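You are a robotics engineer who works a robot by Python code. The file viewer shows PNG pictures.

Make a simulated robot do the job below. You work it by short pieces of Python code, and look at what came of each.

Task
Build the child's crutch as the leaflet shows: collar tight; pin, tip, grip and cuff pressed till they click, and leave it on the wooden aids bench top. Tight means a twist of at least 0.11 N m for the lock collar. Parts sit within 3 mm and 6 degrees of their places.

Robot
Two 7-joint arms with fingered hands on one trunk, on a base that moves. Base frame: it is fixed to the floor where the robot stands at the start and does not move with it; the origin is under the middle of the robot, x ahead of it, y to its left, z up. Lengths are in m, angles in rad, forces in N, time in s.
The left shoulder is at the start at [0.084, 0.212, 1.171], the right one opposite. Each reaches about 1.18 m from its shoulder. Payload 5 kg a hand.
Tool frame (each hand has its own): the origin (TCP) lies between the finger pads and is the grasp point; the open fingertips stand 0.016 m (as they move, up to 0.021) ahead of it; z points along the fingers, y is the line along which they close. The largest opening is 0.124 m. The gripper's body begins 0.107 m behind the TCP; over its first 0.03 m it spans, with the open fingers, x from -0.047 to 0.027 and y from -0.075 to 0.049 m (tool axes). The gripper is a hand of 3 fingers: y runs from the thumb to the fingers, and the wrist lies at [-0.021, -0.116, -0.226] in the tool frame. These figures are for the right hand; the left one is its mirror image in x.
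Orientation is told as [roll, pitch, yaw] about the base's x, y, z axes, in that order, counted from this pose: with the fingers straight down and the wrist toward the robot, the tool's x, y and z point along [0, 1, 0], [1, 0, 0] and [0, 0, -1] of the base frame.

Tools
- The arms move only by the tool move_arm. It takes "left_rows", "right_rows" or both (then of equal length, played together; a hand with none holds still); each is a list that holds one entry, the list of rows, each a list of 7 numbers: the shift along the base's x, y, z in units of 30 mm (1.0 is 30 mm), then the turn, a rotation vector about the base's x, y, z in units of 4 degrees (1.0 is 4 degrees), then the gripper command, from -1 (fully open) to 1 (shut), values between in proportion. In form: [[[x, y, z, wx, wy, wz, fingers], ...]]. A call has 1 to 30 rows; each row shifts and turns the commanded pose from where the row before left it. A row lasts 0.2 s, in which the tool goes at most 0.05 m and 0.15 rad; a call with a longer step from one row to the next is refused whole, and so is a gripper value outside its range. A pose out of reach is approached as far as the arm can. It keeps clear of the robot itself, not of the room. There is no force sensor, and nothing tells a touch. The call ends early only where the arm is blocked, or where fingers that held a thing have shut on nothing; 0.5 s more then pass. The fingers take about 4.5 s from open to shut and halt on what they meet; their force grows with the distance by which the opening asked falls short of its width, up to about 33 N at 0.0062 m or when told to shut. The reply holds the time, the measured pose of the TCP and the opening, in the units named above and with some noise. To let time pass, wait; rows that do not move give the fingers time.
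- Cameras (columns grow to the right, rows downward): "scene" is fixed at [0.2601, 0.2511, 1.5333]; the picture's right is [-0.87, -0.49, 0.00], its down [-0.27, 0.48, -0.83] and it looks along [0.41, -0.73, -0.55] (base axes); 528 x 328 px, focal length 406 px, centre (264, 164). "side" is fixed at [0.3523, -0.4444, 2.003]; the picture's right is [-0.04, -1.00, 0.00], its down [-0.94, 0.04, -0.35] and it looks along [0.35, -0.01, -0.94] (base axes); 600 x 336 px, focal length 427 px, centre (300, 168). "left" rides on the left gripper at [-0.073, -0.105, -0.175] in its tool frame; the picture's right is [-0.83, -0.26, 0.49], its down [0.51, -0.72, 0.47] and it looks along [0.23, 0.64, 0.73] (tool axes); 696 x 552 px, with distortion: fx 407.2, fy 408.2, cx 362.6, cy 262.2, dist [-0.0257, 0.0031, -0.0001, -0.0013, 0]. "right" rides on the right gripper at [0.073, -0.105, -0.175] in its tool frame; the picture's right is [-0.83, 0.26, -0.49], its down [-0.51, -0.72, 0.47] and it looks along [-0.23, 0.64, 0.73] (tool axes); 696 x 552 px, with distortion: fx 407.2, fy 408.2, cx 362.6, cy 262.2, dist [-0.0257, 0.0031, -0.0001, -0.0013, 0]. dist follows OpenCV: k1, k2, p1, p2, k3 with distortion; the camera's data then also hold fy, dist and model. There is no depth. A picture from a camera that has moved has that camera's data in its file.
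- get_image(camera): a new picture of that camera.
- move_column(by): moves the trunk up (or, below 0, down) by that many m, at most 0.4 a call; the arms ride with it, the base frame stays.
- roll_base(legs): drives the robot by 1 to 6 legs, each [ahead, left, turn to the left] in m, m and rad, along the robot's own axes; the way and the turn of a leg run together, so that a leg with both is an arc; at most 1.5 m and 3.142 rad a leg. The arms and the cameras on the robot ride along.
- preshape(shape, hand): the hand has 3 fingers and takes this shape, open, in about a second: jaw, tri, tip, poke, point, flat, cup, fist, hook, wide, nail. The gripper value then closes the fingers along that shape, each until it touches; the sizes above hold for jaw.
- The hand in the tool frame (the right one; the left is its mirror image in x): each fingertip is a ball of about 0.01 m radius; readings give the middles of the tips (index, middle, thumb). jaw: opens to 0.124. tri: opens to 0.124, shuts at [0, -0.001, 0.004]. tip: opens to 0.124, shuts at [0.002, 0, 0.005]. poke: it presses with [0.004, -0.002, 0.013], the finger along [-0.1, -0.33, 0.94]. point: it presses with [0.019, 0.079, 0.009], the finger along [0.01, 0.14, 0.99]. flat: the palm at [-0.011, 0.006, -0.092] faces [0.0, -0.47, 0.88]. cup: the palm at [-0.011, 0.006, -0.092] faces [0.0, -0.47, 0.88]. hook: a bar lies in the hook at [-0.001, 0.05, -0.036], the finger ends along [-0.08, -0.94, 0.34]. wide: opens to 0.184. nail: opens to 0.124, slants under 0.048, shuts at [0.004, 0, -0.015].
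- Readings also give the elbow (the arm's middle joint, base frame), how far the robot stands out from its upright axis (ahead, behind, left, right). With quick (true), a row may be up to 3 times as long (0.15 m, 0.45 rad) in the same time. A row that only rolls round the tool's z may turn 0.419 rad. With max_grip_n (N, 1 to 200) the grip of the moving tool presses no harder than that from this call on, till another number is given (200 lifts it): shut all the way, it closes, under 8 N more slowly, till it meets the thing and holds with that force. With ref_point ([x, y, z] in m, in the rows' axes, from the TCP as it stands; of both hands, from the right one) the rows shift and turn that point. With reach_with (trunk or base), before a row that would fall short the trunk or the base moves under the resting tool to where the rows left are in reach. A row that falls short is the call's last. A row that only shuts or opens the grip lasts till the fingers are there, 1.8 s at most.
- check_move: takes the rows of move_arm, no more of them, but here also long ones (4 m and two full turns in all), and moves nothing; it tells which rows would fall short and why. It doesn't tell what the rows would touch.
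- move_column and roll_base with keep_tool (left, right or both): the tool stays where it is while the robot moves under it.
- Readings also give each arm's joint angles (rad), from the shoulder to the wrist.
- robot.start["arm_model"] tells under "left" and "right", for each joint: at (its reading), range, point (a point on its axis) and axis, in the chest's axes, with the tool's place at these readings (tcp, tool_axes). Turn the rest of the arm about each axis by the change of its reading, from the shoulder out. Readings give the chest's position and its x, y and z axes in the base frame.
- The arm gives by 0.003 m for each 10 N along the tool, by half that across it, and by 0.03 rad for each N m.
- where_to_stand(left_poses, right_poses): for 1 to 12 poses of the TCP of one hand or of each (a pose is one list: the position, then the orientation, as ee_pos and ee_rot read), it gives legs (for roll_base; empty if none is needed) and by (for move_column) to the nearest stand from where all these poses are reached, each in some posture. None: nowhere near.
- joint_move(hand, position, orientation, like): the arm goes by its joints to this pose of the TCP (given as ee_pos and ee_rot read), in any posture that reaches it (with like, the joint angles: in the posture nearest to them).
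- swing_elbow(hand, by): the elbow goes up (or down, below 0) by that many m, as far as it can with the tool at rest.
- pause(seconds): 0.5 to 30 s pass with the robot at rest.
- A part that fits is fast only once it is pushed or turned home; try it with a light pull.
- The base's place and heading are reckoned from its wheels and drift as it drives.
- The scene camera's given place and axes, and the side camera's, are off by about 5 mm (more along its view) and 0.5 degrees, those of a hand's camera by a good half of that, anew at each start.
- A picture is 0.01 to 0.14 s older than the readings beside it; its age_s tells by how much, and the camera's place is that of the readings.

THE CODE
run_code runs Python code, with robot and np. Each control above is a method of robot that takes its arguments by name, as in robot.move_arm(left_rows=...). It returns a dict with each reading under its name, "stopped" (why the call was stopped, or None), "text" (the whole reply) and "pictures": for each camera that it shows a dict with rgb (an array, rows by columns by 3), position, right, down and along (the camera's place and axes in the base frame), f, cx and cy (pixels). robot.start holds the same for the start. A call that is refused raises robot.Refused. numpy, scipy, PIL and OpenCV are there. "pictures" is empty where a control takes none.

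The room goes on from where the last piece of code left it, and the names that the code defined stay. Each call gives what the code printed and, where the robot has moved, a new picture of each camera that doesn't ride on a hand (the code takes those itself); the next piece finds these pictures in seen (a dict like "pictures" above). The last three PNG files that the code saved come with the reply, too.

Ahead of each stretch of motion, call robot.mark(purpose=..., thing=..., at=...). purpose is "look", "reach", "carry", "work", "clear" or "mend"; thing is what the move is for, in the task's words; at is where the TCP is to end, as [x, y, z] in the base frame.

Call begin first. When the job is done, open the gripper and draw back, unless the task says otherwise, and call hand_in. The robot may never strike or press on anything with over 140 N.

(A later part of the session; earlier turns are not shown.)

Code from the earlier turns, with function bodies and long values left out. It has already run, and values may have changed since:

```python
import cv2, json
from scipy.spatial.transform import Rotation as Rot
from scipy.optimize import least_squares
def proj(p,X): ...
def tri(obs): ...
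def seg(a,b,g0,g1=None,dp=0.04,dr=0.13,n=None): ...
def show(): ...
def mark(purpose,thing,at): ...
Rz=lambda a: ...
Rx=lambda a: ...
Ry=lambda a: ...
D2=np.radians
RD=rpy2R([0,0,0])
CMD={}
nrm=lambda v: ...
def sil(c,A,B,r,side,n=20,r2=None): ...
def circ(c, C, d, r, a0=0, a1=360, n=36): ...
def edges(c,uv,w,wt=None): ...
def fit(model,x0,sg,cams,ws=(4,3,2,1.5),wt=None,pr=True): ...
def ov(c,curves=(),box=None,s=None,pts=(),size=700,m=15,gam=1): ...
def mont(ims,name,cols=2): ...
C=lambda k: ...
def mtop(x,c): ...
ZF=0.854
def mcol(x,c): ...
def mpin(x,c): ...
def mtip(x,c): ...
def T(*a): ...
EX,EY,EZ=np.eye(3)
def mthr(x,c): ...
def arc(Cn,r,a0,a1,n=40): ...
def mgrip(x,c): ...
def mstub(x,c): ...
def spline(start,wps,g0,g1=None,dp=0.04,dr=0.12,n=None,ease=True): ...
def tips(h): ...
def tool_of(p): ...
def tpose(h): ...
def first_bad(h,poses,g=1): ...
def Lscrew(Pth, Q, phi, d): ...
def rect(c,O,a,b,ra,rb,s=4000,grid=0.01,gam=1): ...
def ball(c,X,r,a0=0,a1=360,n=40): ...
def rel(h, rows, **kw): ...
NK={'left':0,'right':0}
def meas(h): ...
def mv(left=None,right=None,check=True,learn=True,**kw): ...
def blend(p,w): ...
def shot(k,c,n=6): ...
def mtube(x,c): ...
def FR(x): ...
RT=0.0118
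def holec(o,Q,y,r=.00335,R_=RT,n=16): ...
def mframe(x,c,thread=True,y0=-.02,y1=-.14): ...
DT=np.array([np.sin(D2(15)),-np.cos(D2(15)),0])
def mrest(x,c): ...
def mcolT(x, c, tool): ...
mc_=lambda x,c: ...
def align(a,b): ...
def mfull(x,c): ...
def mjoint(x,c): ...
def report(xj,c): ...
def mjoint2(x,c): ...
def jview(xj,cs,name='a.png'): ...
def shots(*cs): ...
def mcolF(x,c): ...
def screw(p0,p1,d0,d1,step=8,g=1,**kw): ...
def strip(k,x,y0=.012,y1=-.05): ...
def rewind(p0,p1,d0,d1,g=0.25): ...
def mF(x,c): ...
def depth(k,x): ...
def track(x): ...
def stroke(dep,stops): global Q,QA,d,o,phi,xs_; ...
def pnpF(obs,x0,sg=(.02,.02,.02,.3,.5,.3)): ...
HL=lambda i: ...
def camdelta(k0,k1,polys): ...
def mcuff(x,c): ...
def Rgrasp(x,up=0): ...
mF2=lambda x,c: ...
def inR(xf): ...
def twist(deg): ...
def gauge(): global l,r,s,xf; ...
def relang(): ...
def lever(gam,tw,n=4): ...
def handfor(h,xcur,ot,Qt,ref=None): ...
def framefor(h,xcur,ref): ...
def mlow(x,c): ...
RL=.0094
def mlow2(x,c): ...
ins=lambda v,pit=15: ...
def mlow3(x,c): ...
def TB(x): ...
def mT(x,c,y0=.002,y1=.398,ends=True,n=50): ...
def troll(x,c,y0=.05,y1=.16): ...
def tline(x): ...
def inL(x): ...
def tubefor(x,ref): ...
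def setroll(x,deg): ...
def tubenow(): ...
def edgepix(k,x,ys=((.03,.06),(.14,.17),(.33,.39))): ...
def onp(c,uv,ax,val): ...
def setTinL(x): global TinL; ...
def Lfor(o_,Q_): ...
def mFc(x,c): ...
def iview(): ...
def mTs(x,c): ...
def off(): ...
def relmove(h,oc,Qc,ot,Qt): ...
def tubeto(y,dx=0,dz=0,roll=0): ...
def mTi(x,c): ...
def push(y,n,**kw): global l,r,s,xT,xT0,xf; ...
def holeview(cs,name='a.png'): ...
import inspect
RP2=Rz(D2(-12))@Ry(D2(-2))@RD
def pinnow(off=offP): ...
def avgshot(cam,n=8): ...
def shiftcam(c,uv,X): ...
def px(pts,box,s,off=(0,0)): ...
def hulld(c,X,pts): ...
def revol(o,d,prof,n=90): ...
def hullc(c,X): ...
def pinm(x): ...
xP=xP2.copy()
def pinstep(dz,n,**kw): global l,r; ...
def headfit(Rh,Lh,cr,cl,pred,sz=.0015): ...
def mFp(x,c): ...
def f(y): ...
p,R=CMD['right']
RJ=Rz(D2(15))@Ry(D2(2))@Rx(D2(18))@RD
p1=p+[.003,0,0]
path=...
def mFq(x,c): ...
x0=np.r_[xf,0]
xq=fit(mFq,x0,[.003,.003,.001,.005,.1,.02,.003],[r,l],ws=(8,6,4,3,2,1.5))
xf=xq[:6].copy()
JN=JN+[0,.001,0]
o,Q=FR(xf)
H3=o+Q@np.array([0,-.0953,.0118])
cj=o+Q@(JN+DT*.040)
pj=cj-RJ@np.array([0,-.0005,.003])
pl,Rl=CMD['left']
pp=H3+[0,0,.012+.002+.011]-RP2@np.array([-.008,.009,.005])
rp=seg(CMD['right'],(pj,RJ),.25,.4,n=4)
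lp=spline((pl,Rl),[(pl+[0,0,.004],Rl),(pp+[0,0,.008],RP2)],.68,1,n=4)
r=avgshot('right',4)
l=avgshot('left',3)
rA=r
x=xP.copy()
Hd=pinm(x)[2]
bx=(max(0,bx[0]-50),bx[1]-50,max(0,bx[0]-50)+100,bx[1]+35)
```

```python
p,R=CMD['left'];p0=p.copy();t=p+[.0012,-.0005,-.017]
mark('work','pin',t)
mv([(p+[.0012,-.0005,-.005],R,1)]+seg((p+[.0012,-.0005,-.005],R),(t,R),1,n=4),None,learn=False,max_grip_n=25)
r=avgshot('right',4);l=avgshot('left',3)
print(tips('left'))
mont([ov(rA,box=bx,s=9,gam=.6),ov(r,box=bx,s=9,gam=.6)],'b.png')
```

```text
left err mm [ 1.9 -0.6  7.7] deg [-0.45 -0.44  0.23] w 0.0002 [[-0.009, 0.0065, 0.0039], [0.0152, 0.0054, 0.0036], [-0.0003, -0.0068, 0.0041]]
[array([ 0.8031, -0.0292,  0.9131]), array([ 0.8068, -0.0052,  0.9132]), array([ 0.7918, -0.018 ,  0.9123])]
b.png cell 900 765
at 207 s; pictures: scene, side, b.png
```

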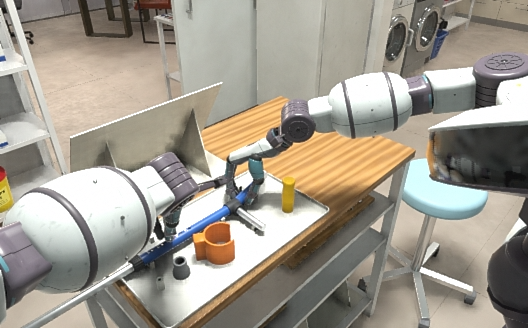

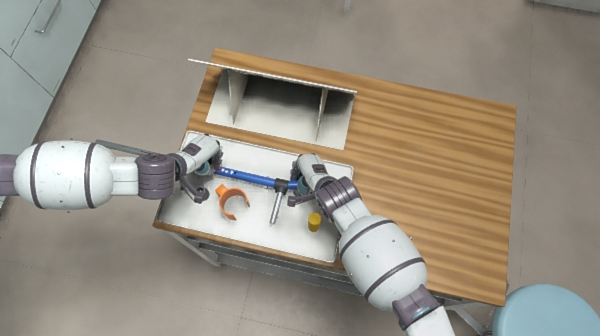

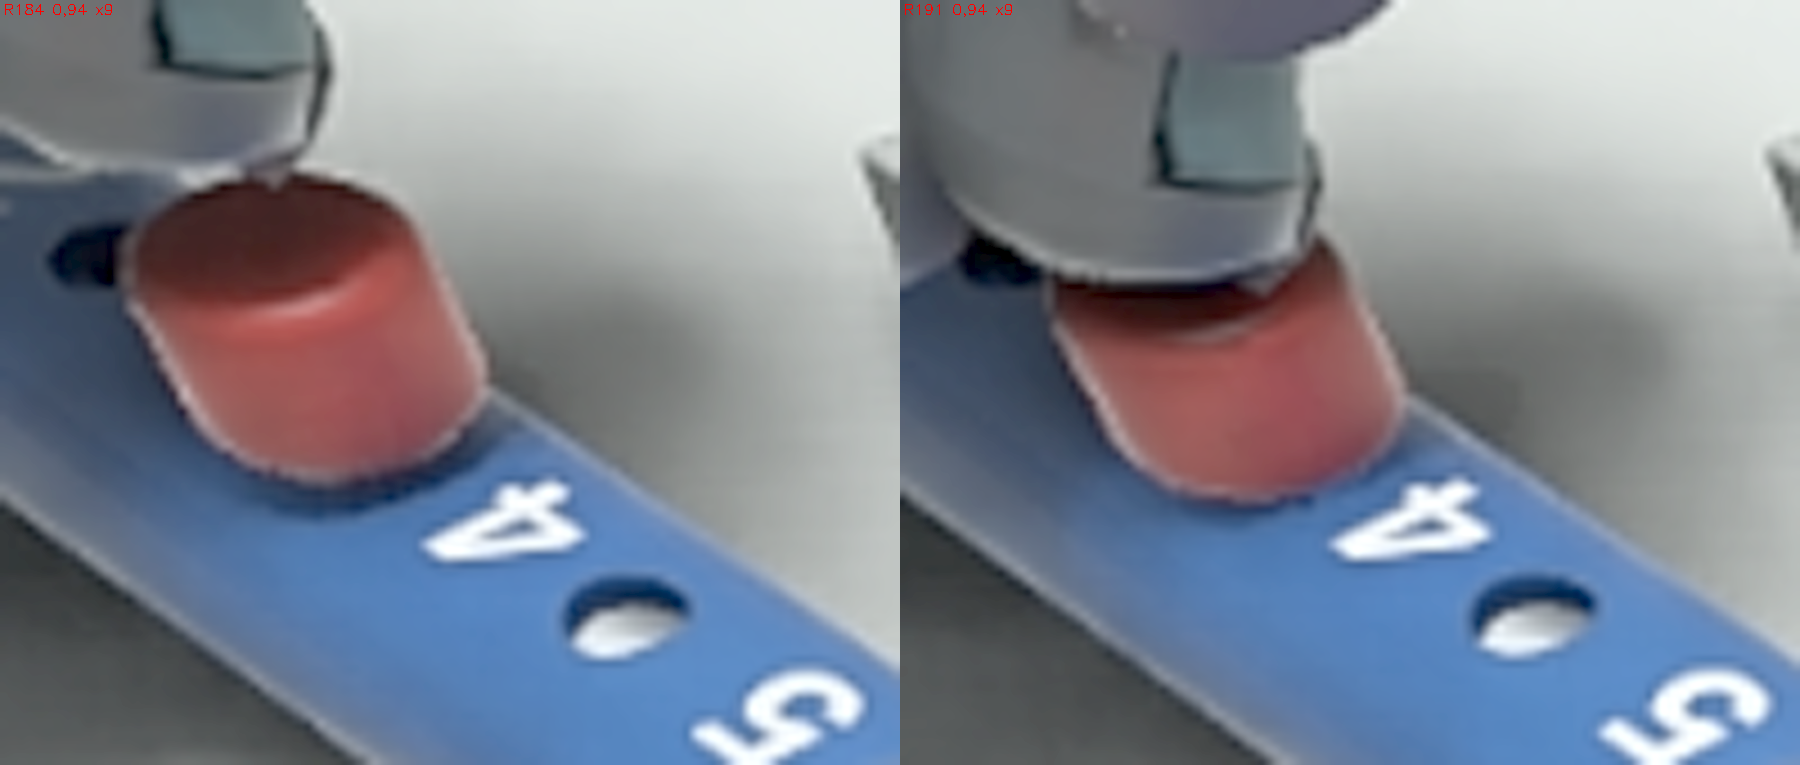

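```python
def pingap(c,pts,h4,off):
    o,Q=FR(xf);cc=shiftcam(c,px(h4,bx[:2],9,off),o+Q@np.array([0,-.1203,.0116]));P=px(pts,bx[:2],9,off)
    def f(y):
        x=xP.copy();x[:3]=H3+Q@(y[:3]*[.0005,.0002,.005]);x[3:5]=y[3:5]*[.04,.01];x[6]=.0078+y[5]*.0003;x[7]=.012+y[6]*.0003
        f.x=x;return np.r_[y,hulld(cc,pinm(x)[2],P)/.4]
    q=least_squares(f,np.zeros(7));f(q.x);print(f.x[:3]-H3,f.x[3:],q.fun.round(1))
pingap(rA,[(120,270),(150,207),(215,178),(290,170),(360,182),(410,218),(450,295),(490,380),(470,430),(410,468),(330,485),(260,474),(205,435),(160,355)],(628,617),(0,0))
pingap(r,[(1043,295),(1075,370),(1115,440),(1165,485),(1245,501),(1320,489),(1385,447),(1408,395),(1378,325),(1338,245)],(1535,616),(900,0))
```

```text
[ 0.0001 -0.      0.0024] [0.0167 0.0032 0.0258 0.008  0.0125 0.0025] [ 0.1 -0.1  0.5  0.4  0.3  0.8  1.7 -0.5  0.9  0.7  0.1  0.  -0.3 -0.2  0.   0.3  0.3  0.8  0.2 -0.2 -0.4]
[ 0.0002 -0.      0.0007] [0.0023 0.0003 0.0258 0.0081 0.012  0.0025] [ 0.4 -0.1  0.1  0.1  0.   0.9 -0.  -0.1  0.3  0.  -0.2  0.4  0.4 -0.7  0.   0.5  0.2]
at 207 s; pictures: none, as the robot has not moved
```

```python
rB=r
p,R=CMD['left'];t=p+[0,0,-.004]
mv(seg((p,R),(t,R),1,n=2),None,learn=False)
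r=avgshot('right',4)
print(tips('left'))
mont([ov(rB,box=bx,s=9,gam=.6),ov(r,box=bx,s=9,gam=.6)],'b.png')
```

```text
left err mm [ 1.9 -1.3 11.3] deg [-0.63 -0.62  0.22] w 0.0002 [[-0.0088, 0.0051, 0.0044], [0.0152, 0.0054, 0.0036], [0.0008, -0.008, 0.0037]]
[array([ 0.8031, -0.0302,  0.912 ]), array([ 0.8082, -0.0067,  0.9126]), array([ 0.7922, -0.0182,  0.912 ])]
b.png cell 900 765
at 207 s; pictures: scene, side, b.png
```

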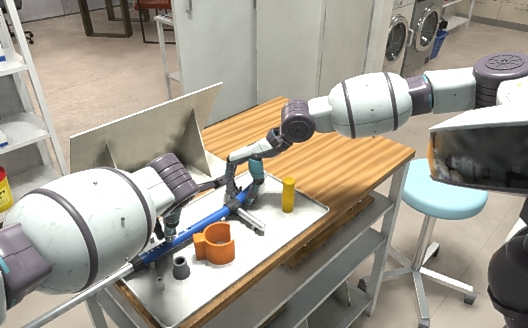

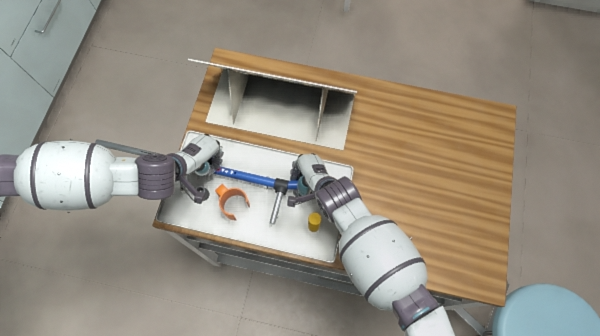

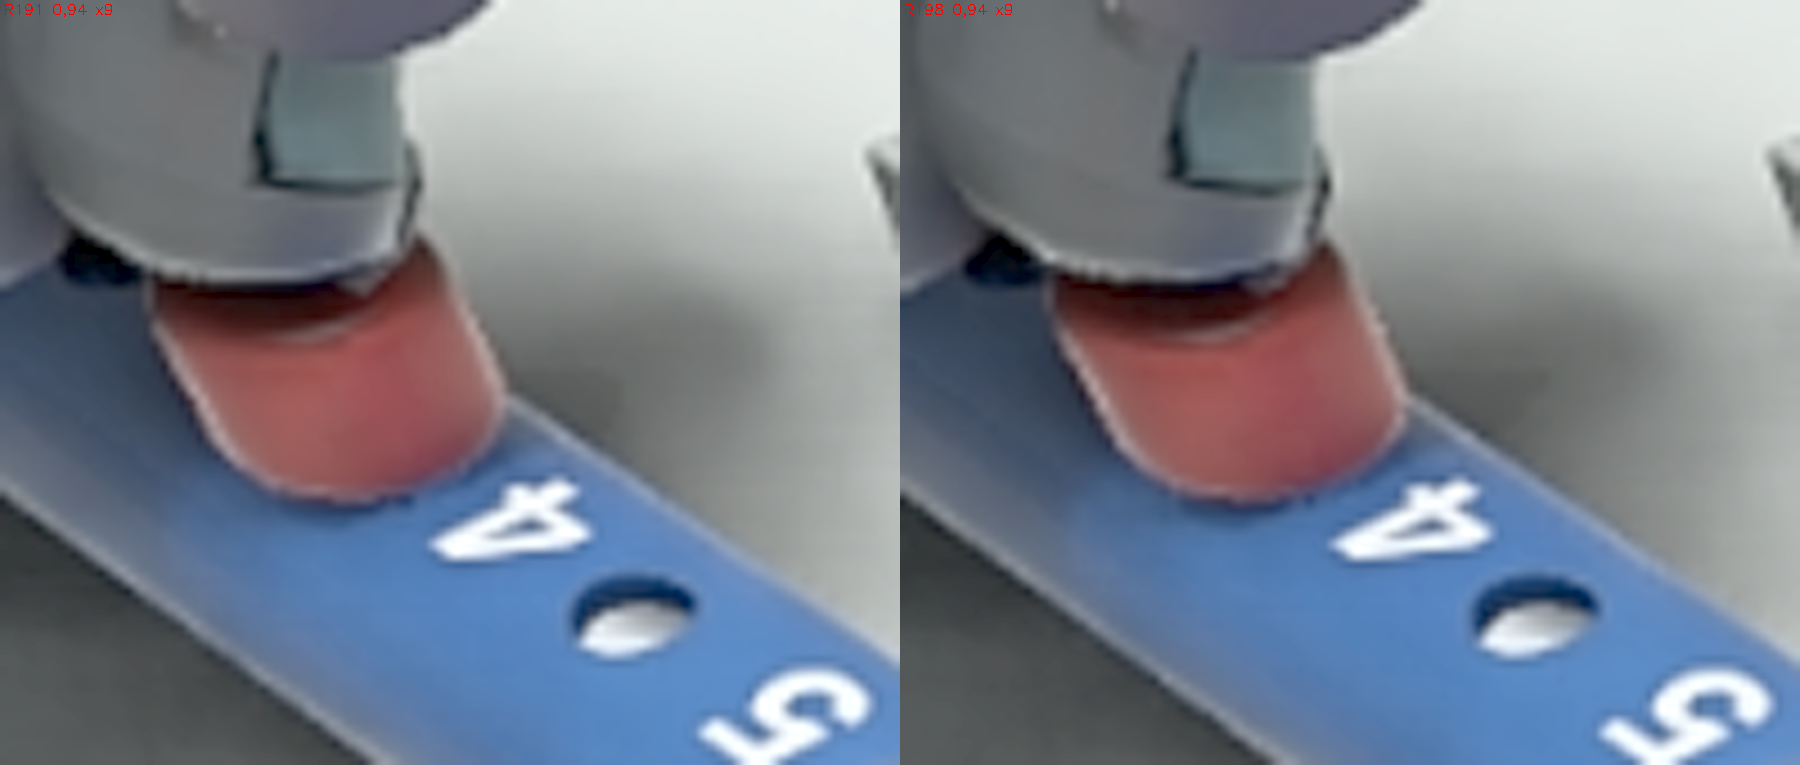

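```python
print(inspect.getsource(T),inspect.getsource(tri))
a,b,lc=C('R161'),C('R177'),C('L180');print(lc['ee'],lc['tool'])
for nm,u1,u2 in(('DIP',(428,335),(113,178)),('PIP',(458,255),(114,106))):
    X=T('R161',np.array(u1)/1.4,'R177',np.array(u2)/1.4);X=X[0] if isinstance(X,tuple) else X
    print(nm,X,RP2.T@(X-np.array([0.7976,-0.0335,0.9261])))
cs=[C(k) for k in('R161','L180','L187','L194')]
xtp=fit(mtip,[0.7325,-0.002,0.894,0.0187,0.0138,0.010],[.003,.003,.001,.0005,.0005,.0005],cs,ws=(6,4,3,2,1.5))
ims=[ov(c,mtip(xtp,c),size=480) for c in cs]
x_old=xtp.copy();x_old[:2]=0.7279,-0.0001
for k in ('L13','L35','L37','R20'): c=C(k);ims.append(rect(c,[.7279,-.0001,.854],nrm(np.cross(np.array([.7279,0,.87])-c['position'],EZ)),-EZ,(-.025,.025),(-.05,.008),s=9000,grid=.005,gam=.5))
mont(ims,'a.png',4)
```

```text
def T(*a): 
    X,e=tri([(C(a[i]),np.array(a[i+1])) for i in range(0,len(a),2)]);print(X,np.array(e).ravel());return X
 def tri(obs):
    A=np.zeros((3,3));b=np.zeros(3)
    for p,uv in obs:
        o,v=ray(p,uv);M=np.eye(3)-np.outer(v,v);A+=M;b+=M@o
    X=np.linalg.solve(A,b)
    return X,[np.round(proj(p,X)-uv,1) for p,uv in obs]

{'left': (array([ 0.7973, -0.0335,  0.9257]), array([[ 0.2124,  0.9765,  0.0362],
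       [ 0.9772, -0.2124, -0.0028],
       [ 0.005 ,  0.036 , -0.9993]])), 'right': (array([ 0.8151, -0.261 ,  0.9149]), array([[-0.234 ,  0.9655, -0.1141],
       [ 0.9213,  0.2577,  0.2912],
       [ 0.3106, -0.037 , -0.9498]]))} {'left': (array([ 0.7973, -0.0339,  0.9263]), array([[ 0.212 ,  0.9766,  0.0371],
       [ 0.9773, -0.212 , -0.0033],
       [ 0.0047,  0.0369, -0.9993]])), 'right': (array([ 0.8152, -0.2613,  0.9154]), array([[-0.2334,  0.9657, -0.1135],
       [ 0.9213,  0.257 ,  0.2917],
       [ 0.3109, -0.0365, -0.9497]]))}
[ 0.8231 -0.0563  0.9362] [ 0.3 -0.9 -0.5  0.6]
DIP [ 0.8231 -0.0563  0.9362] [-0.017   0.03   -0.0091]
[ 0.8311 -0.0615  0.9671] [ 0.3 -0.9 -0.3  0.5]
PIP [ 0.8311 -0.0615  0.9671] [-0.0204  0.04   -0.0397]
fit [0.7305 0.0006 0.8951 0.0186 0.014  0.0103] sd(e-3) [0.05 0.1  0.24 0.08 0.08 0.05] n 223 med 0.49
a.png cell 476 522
at 207 s; pictures: a.png
```

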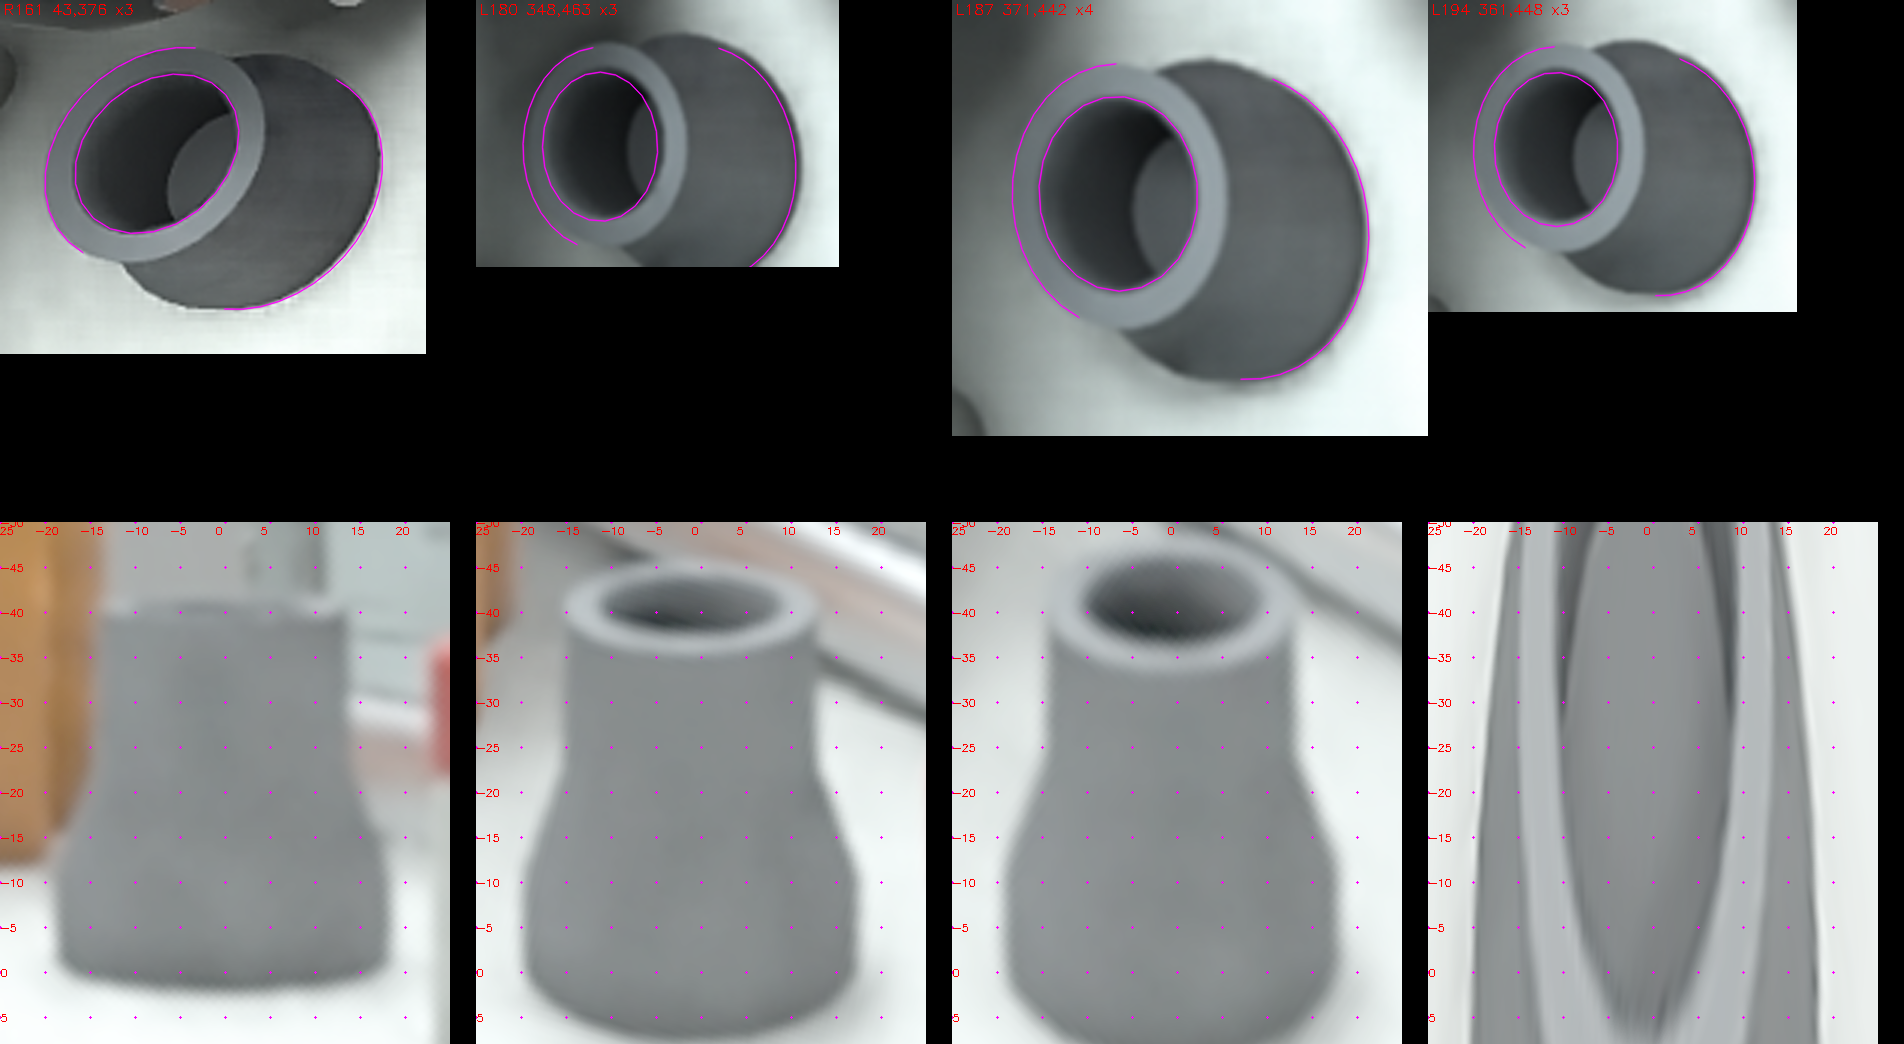

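```python
TP=np.array([0.7305,0.0004,ZF])
RT_=Rz(D2(20))@Ry(D2(-7))@Rx(D2(-68))@RD
ti=np.array([[-.009,.0235,.005],[.0158,.0245,.005],[0,-.0245,.0033]])@RT_.T
fw=Rz(D2(20))@[0,-1,0];lt=Rz(D2(20))@EX
print(np.c_[ti@fw,ti@lt,ti[:,2]])
pt=TP+[0,0,.0372-ti[0,2]]-fw*.003-lt*(ti[0]@lt+ti[2]@lt)/2;print(pt,pt+ti-TP)
p,R=CMD['left']
wp=[(p+[0,0,.032],R),(np.array([.775,.0,.965]),Rot.from_matrix([R,RT_]).mean([.6,.4]).as_matrix()),(pt+[0,0,.062]-fw*.012,RT_),(pt+[0,0,.04]-fw*.008,RT_)]
print(first_bad('left',wp+[(pt,RT_)]))
for roll in (-30,-15,0,15,30):
    RI=Ry(D2(roll))@Rx(D2(90))@Rz(D2(-20))@RT_
    print(roll,first_bad('left',wp+[(pt,RT_),(pt+[0,0,.06],RT_),((.76,.06,.97),RI),((.807,.38,.96),RI),((.807,.38,.878),RI),((.807,.31,.878),RI)]))
```

```text
[[ 0.008   0.0225  0.0093]
 [-0.0013  0.0263 -0.0134]
 [ 0.0031 -0.0242 -0.0042]]
[0.7302 0.0035 0.8819] [[ 0.0237  0.0033  0.0372]
 [ 0.024   0.0133  0.0145]
 [-0.0219 -0.008   0.0237]]
(None, '')
-30 (None, '')
-15 (None, '')
0 (None, '')
15 (None, '')
30 (None, '')
at 207 s; pictures: scene, side
```

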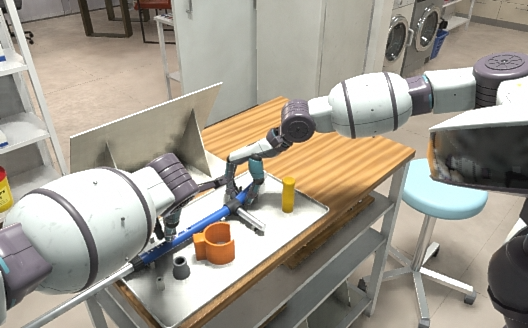

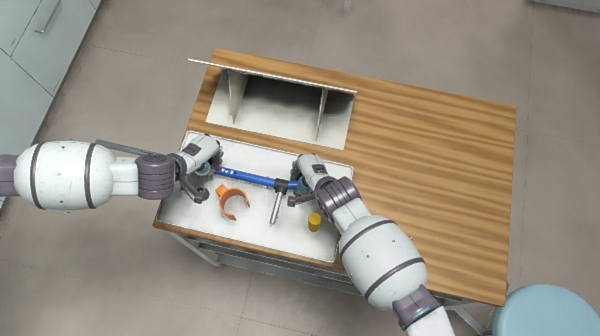

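```python
mark('reach','tip',pt)
path=seg((p,R),(p+[0,0,.018],R),1,n=2)+spline((p+[0,0,.018],R),wp,1,.15,dp=.03,dr=.12)
mv(path,None,learn=False,max_grip_n=10)
CMD['left']=meas('left');NK['left']=1
r=avgshot('right',3);l=avgshot('left',3)
show()
TPROF=[(0,.017),(.002,.0186),(.010,.0186),(.023,.014),(.0405,.014)]
mont([ov(r,box=bx,s=9,gam=.6),ov(l,mtip(xtp,l),box=(0,0,696,552),s=1.4,pts=list(tips('left')))],'b.png')
```

```text
left err mm [ 0.5 -0.2 -1.1] deg [-0.14 -0.1  -0.09] w 0.0495 [[-0.0082, 0.0359, 0.0054], [0.0166, 0.0361, 0.0054], [-0.0004, -0.0373, 0.0038]]
t 211.0 stopped None base [0.0204, -0.0288, -0.265] chest [0.0874, -0.0449, 1.1822]
left [0.7278 0.0103 0.9204] [-68.1  -7.1  20. ] w 0.0495 q [1.529, 1.005, -1.393, 2.227, -0.187, -0.703, 2.653] elb [0.3532 0.5713 1.0176]
right [ 0.8108 -0.2538  0.8802] [18.3  2.1 15.1] w 0.022 q [-0.853, 2.122, 1.182, 1.77, 1.55, -0.635, 0.613] elb [ 0.3886 -0.6255  1.2039]
b.png cell 974 773
at 211 s; pictures: scene, side, b.png
```

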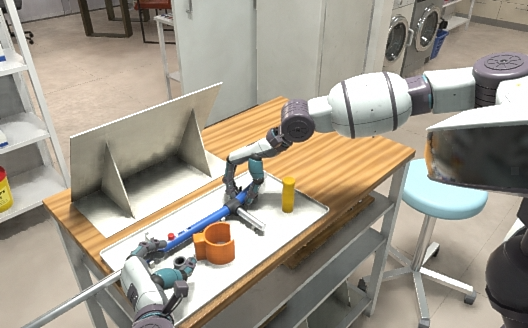

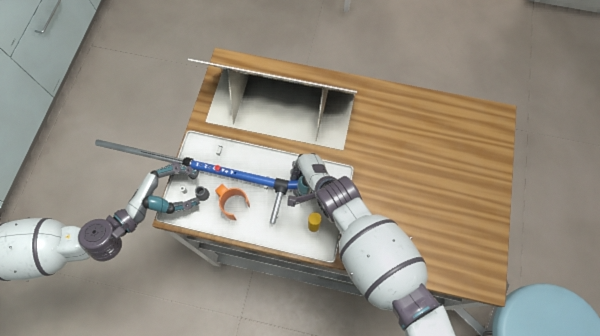

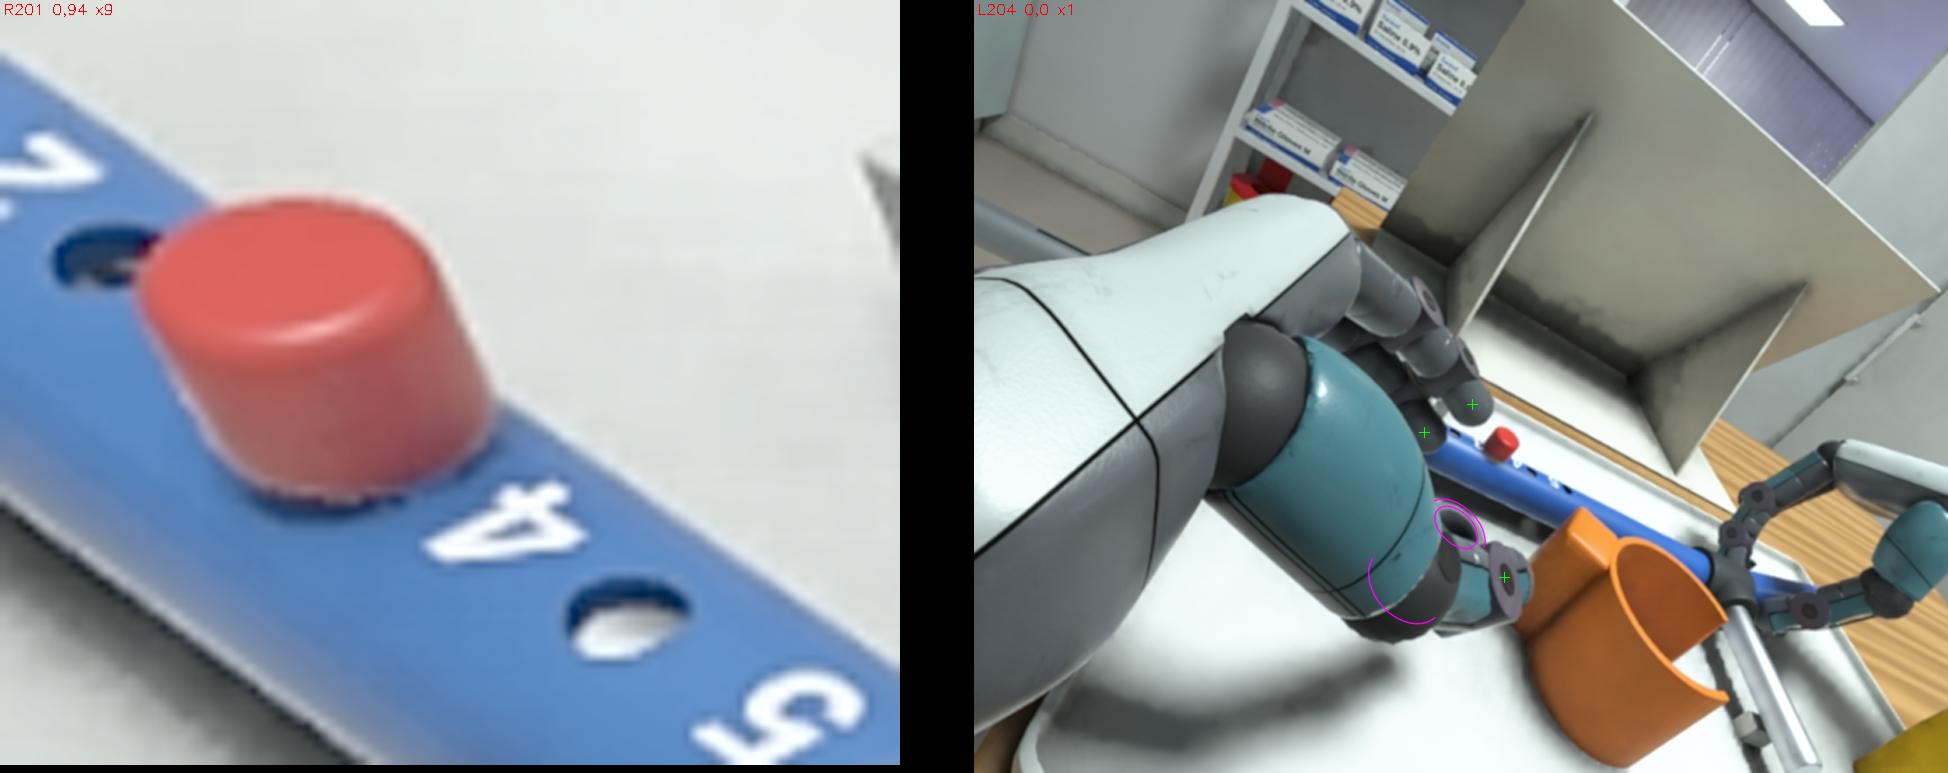

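```python
dd=avgshot('side',3);s=avgshot('scene',3)
u=proj(l,H3).astype(int)
mont([ov(l,box=(u[0]-35,u[1]-30,u[0]+35,u[1]+45),s=9,gam=.6),ov(l,mtip(xtp,l)[1:],size=650,m=20,gam=.6),ov(dd,mtip(xtp,dd),box=(100,130,250,240),s=6,pts=list(tips('left'))),ov(s,box=(90,218,240,328),s=6)],'b.png')
```

```text
b.png cell 900 675
at 211 s; pictures: b.png
```

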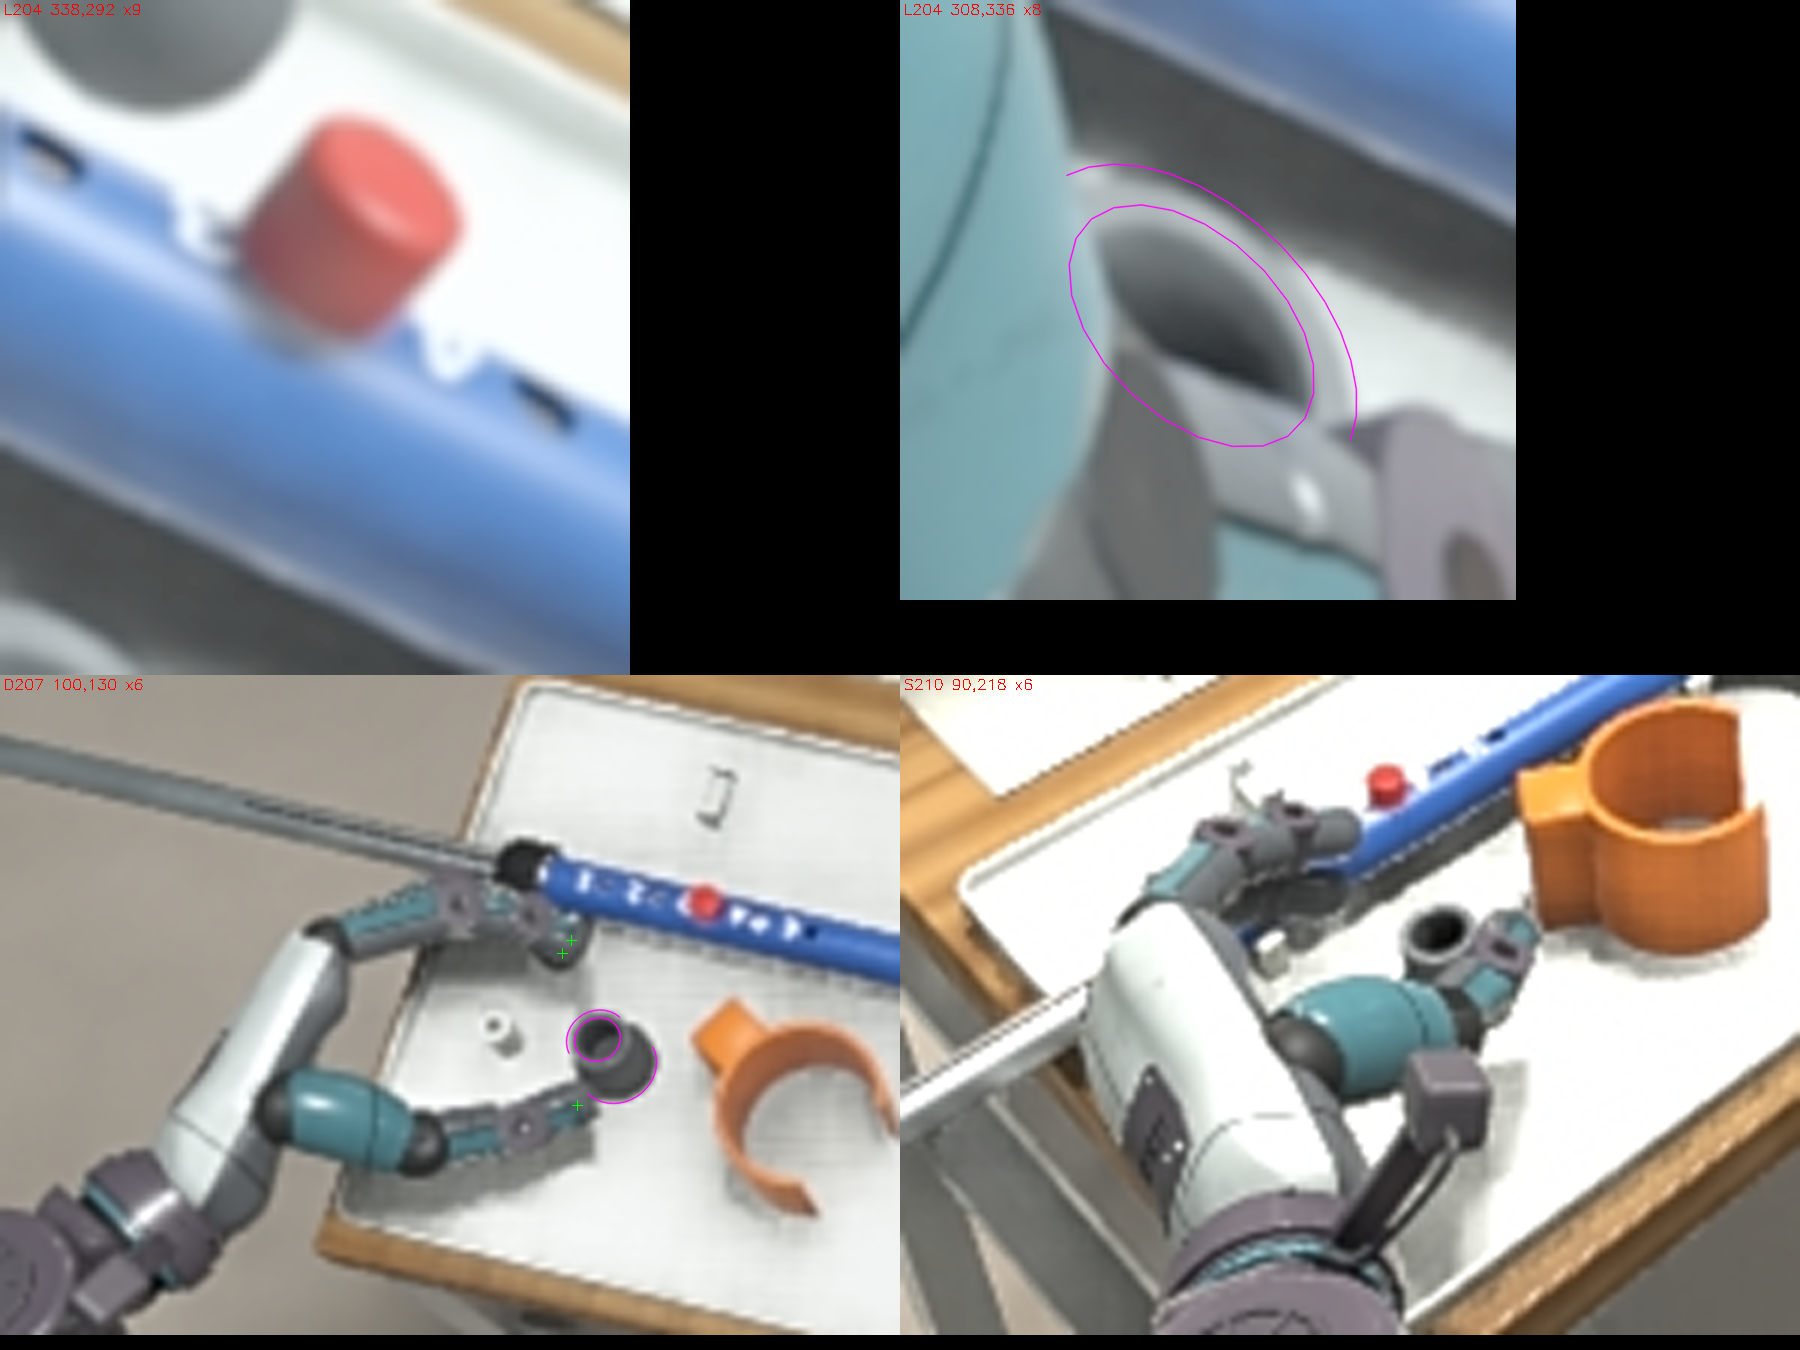

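```python
pt=pt-[0,0,.0004]
mv(spline(CMD['left'],[(pt+[0,0,.015]-fw*.001,RT_),(pt,RT_)],.15,.27,n=4),None)
mv([CMD['left']+(1,)],None,learn=False,max_grip_n=10)
l=avgshot('left',3);dd=avgshot('side',3);s=avgshot('scene',3)
print(np.array(tips('left'))-TP)
def mtp(x,c):
    o=x[:3];d=nrm(x[3:6]);return [circ(c,o,d,.014,0,360,36),circ(c,o,d,.0102,0,360,36),circ(c,o-d*.0385,d,.0186,-90,90,18)]+[np.vstack([sil(c,o,o-d*.0175,.014,s_,5),sil(c,o-d*.0305,o-d*.0385,.0186,s_,3)]) for s_ in (1,-1)]
xt=np.r_[TP+[0,0,.0402],0,0,1]
mont([ov(c,mtp(xt,c),size=650,m=15,gam=.6) for c in (l,dd,s)],'b.png',3)
```

```text
left err mm [ 0.6  0.2 -0.1] deg [-0.11 -0.09 -0.09] w 0.0458 [[-0.0085, 0.0318, 0.005], [0.0155, 0.0325, 0.0048], [-0.0006, -0.0328, 0.0026]]
left err mm [ 0.4 -0.2  0.1] deg [-0.07  0.02 -0.04] w 0.0243 [[-0.0087, 0.0191, 0.0041], [0.0147, 0.0217, 0.0045], [-0.0002, -0.0246, 0.0042]]
[[ 0.0187  0.0028  0.037 ]
 [ 0.0208  0.0125  0.0156]
 [-0.0222 -0.0088  0.0238]]
b.png cell 630 644
at 214 s; pictures: scene, side, b.png
```

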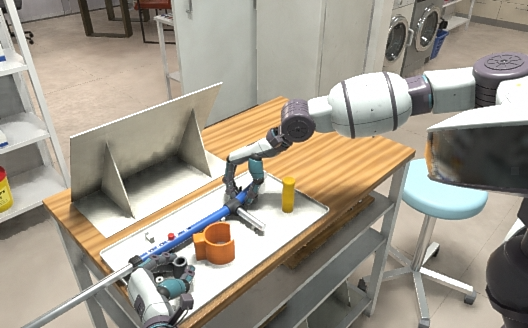

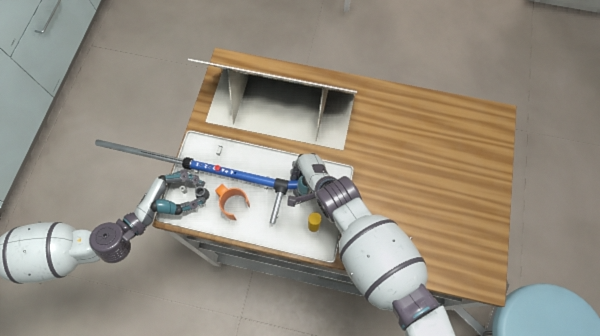

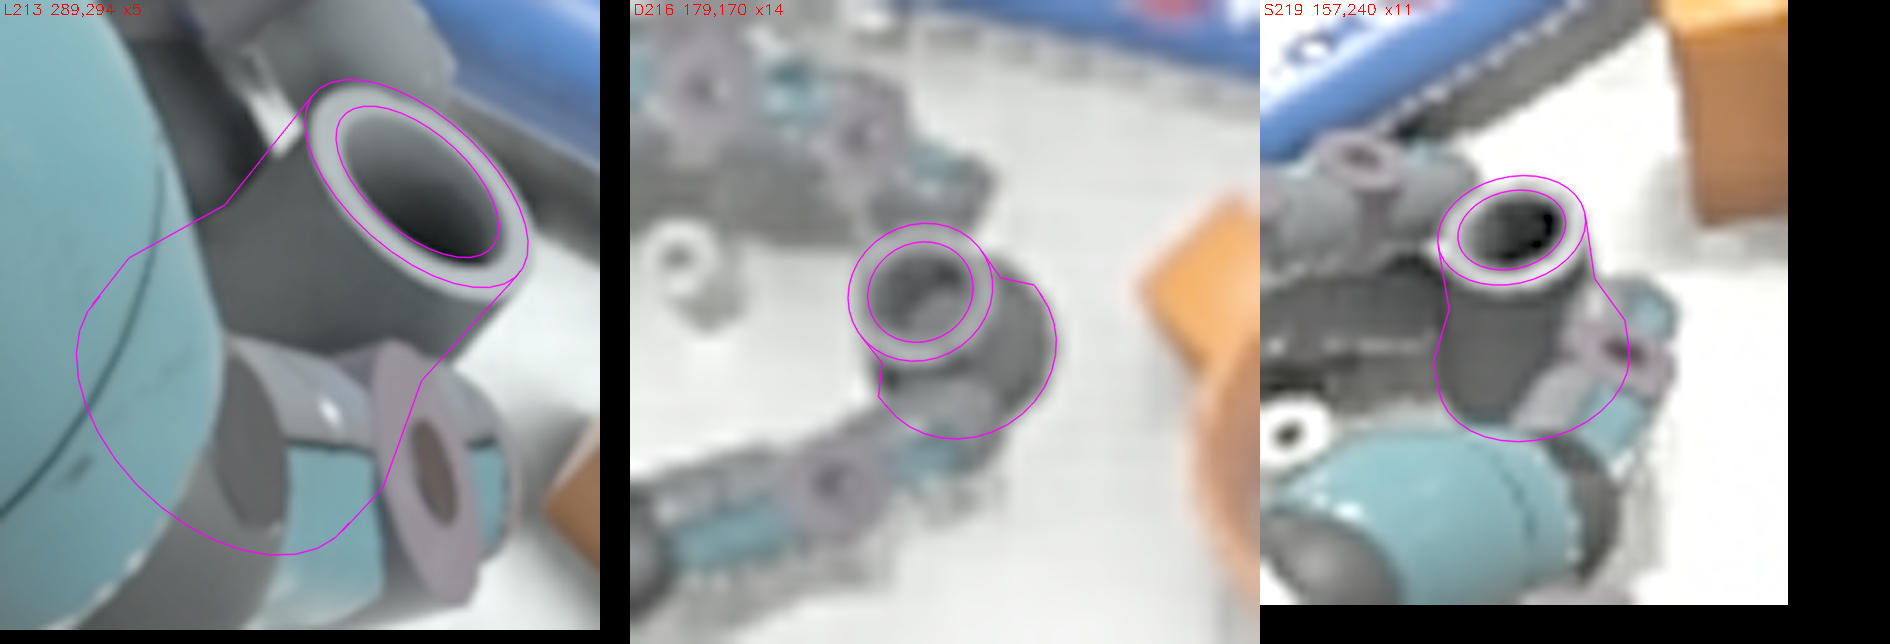

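```python
def mtp2(x,c):
    o=x[:3];d=nrm(x[3:6]);return [circ(c,o,d,.0139,0,360,36),circ(c,o,d,.0102,0,360,36)]+[sil(c,o-d*.002,o-d*.013,.0139,s_,6) for s_ in (1,-1)]
xt=fit(mtp2,xt,[.001,.001,.0004,.02,.02,.001],[l]);lT0=l
def toolpose(c,h): return c['ee'][h]
def intool(x,c,h='left'): p,R=toolpose(c,h);return np.r_[R.T@(x[:3]-p),R.T@nrm(x[3:6])]
def fromtool(y,pr): p,R=pr;return np.r_[p+R@y[:3],R@y[3:6]]
yt=intool(xt,l);print(yt)
RI=Ry(D2(12))@Rx(D2(90))@Rz(D2(-20))@RT_
p,R=CMD['left']
mark('carry','tip',[.807,.36,.878])
path=seg((p,R),(p+[0,0,.02],R),1,n=3)
path+=spline(path[-1][:2],[(p+[0,0.003,.055],R),(np.array([.765,.05,.96]),RI)],1,dp=.025,dr=.125)
mv(path,None,max_grip_n=14)
l=avgshot('left',3);r=avgshot('right',2);s=avgshot('scene',2);dd=avgshot('side',2)
xt=fromtool(yt,toolpose(l,'left'))
mont([ov(c,mtp(xt,c),size=650,m=15,gam=.6) for c in (l,dd,s)]+[r['rgb'],l['rgb']],'b.png',3)
```

```text
fit [ 0.7293 -0.0004  0.8943 -0.0099  0.0077  1.    ] sd(e-3) [0.44 0.25 0.29 7.   7.84 1.  ] n 90 med 0.18
[-0.0127 -0.0003 -0.0012 -0.9178  0.115  -0.3799]
left err mm [-0.5 -0.9  0.6] deg [0.1  0.07 0.09] w 0.0227 [[-0.0077, 0.0188, 0.0051], [0.016, 0.0201, 0.0054], [-0.0003, -0.0241, 0.0039]]
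b.png cell 696 625
at 218 s; pictures: scene, side
```

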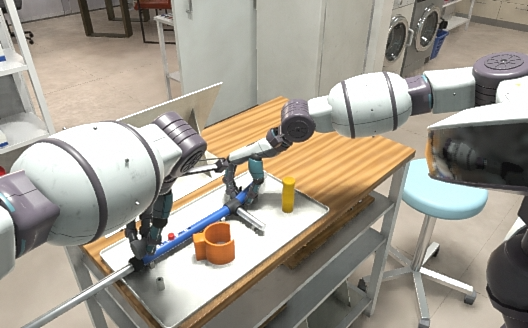

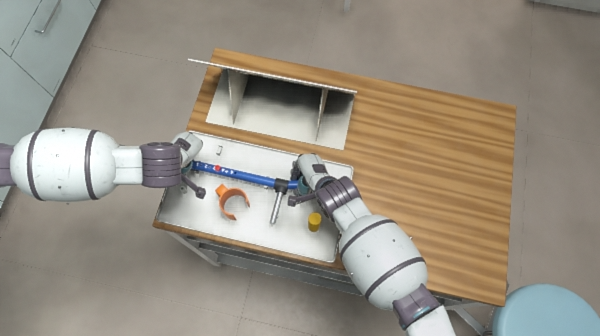

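```python
x2=fit(mtp2,xt,[.001,.001,.001,.04,.001,.04],[l]);print(intool(x2,l),yt)
mont([ov(l,mtp(xt,l),size=750,m=15,gam=.6),ov(s,mtp(xt,s),size=750,m=15,gam=.5),cv2.resize(l['rgb'],None,fx=1.3,fy=1.3)],'b.png',2)
```

```text
fit [ 0.7609  0.0369  0.9577  0.0036 -0.9999  0.0193] sd(e-3) [0.34 0.41 0.6  9.06 1.   7.76] n 82 med 0.18
[-0.0127 -0.0013 -0.0019 -0.9131  0.1197 -0.3898] [-0.0127 -0.0003 -0.0012 -0.9178  0.115  -0.3799]
b.png cell 905 750
at 218 s; pictures: b.png
```

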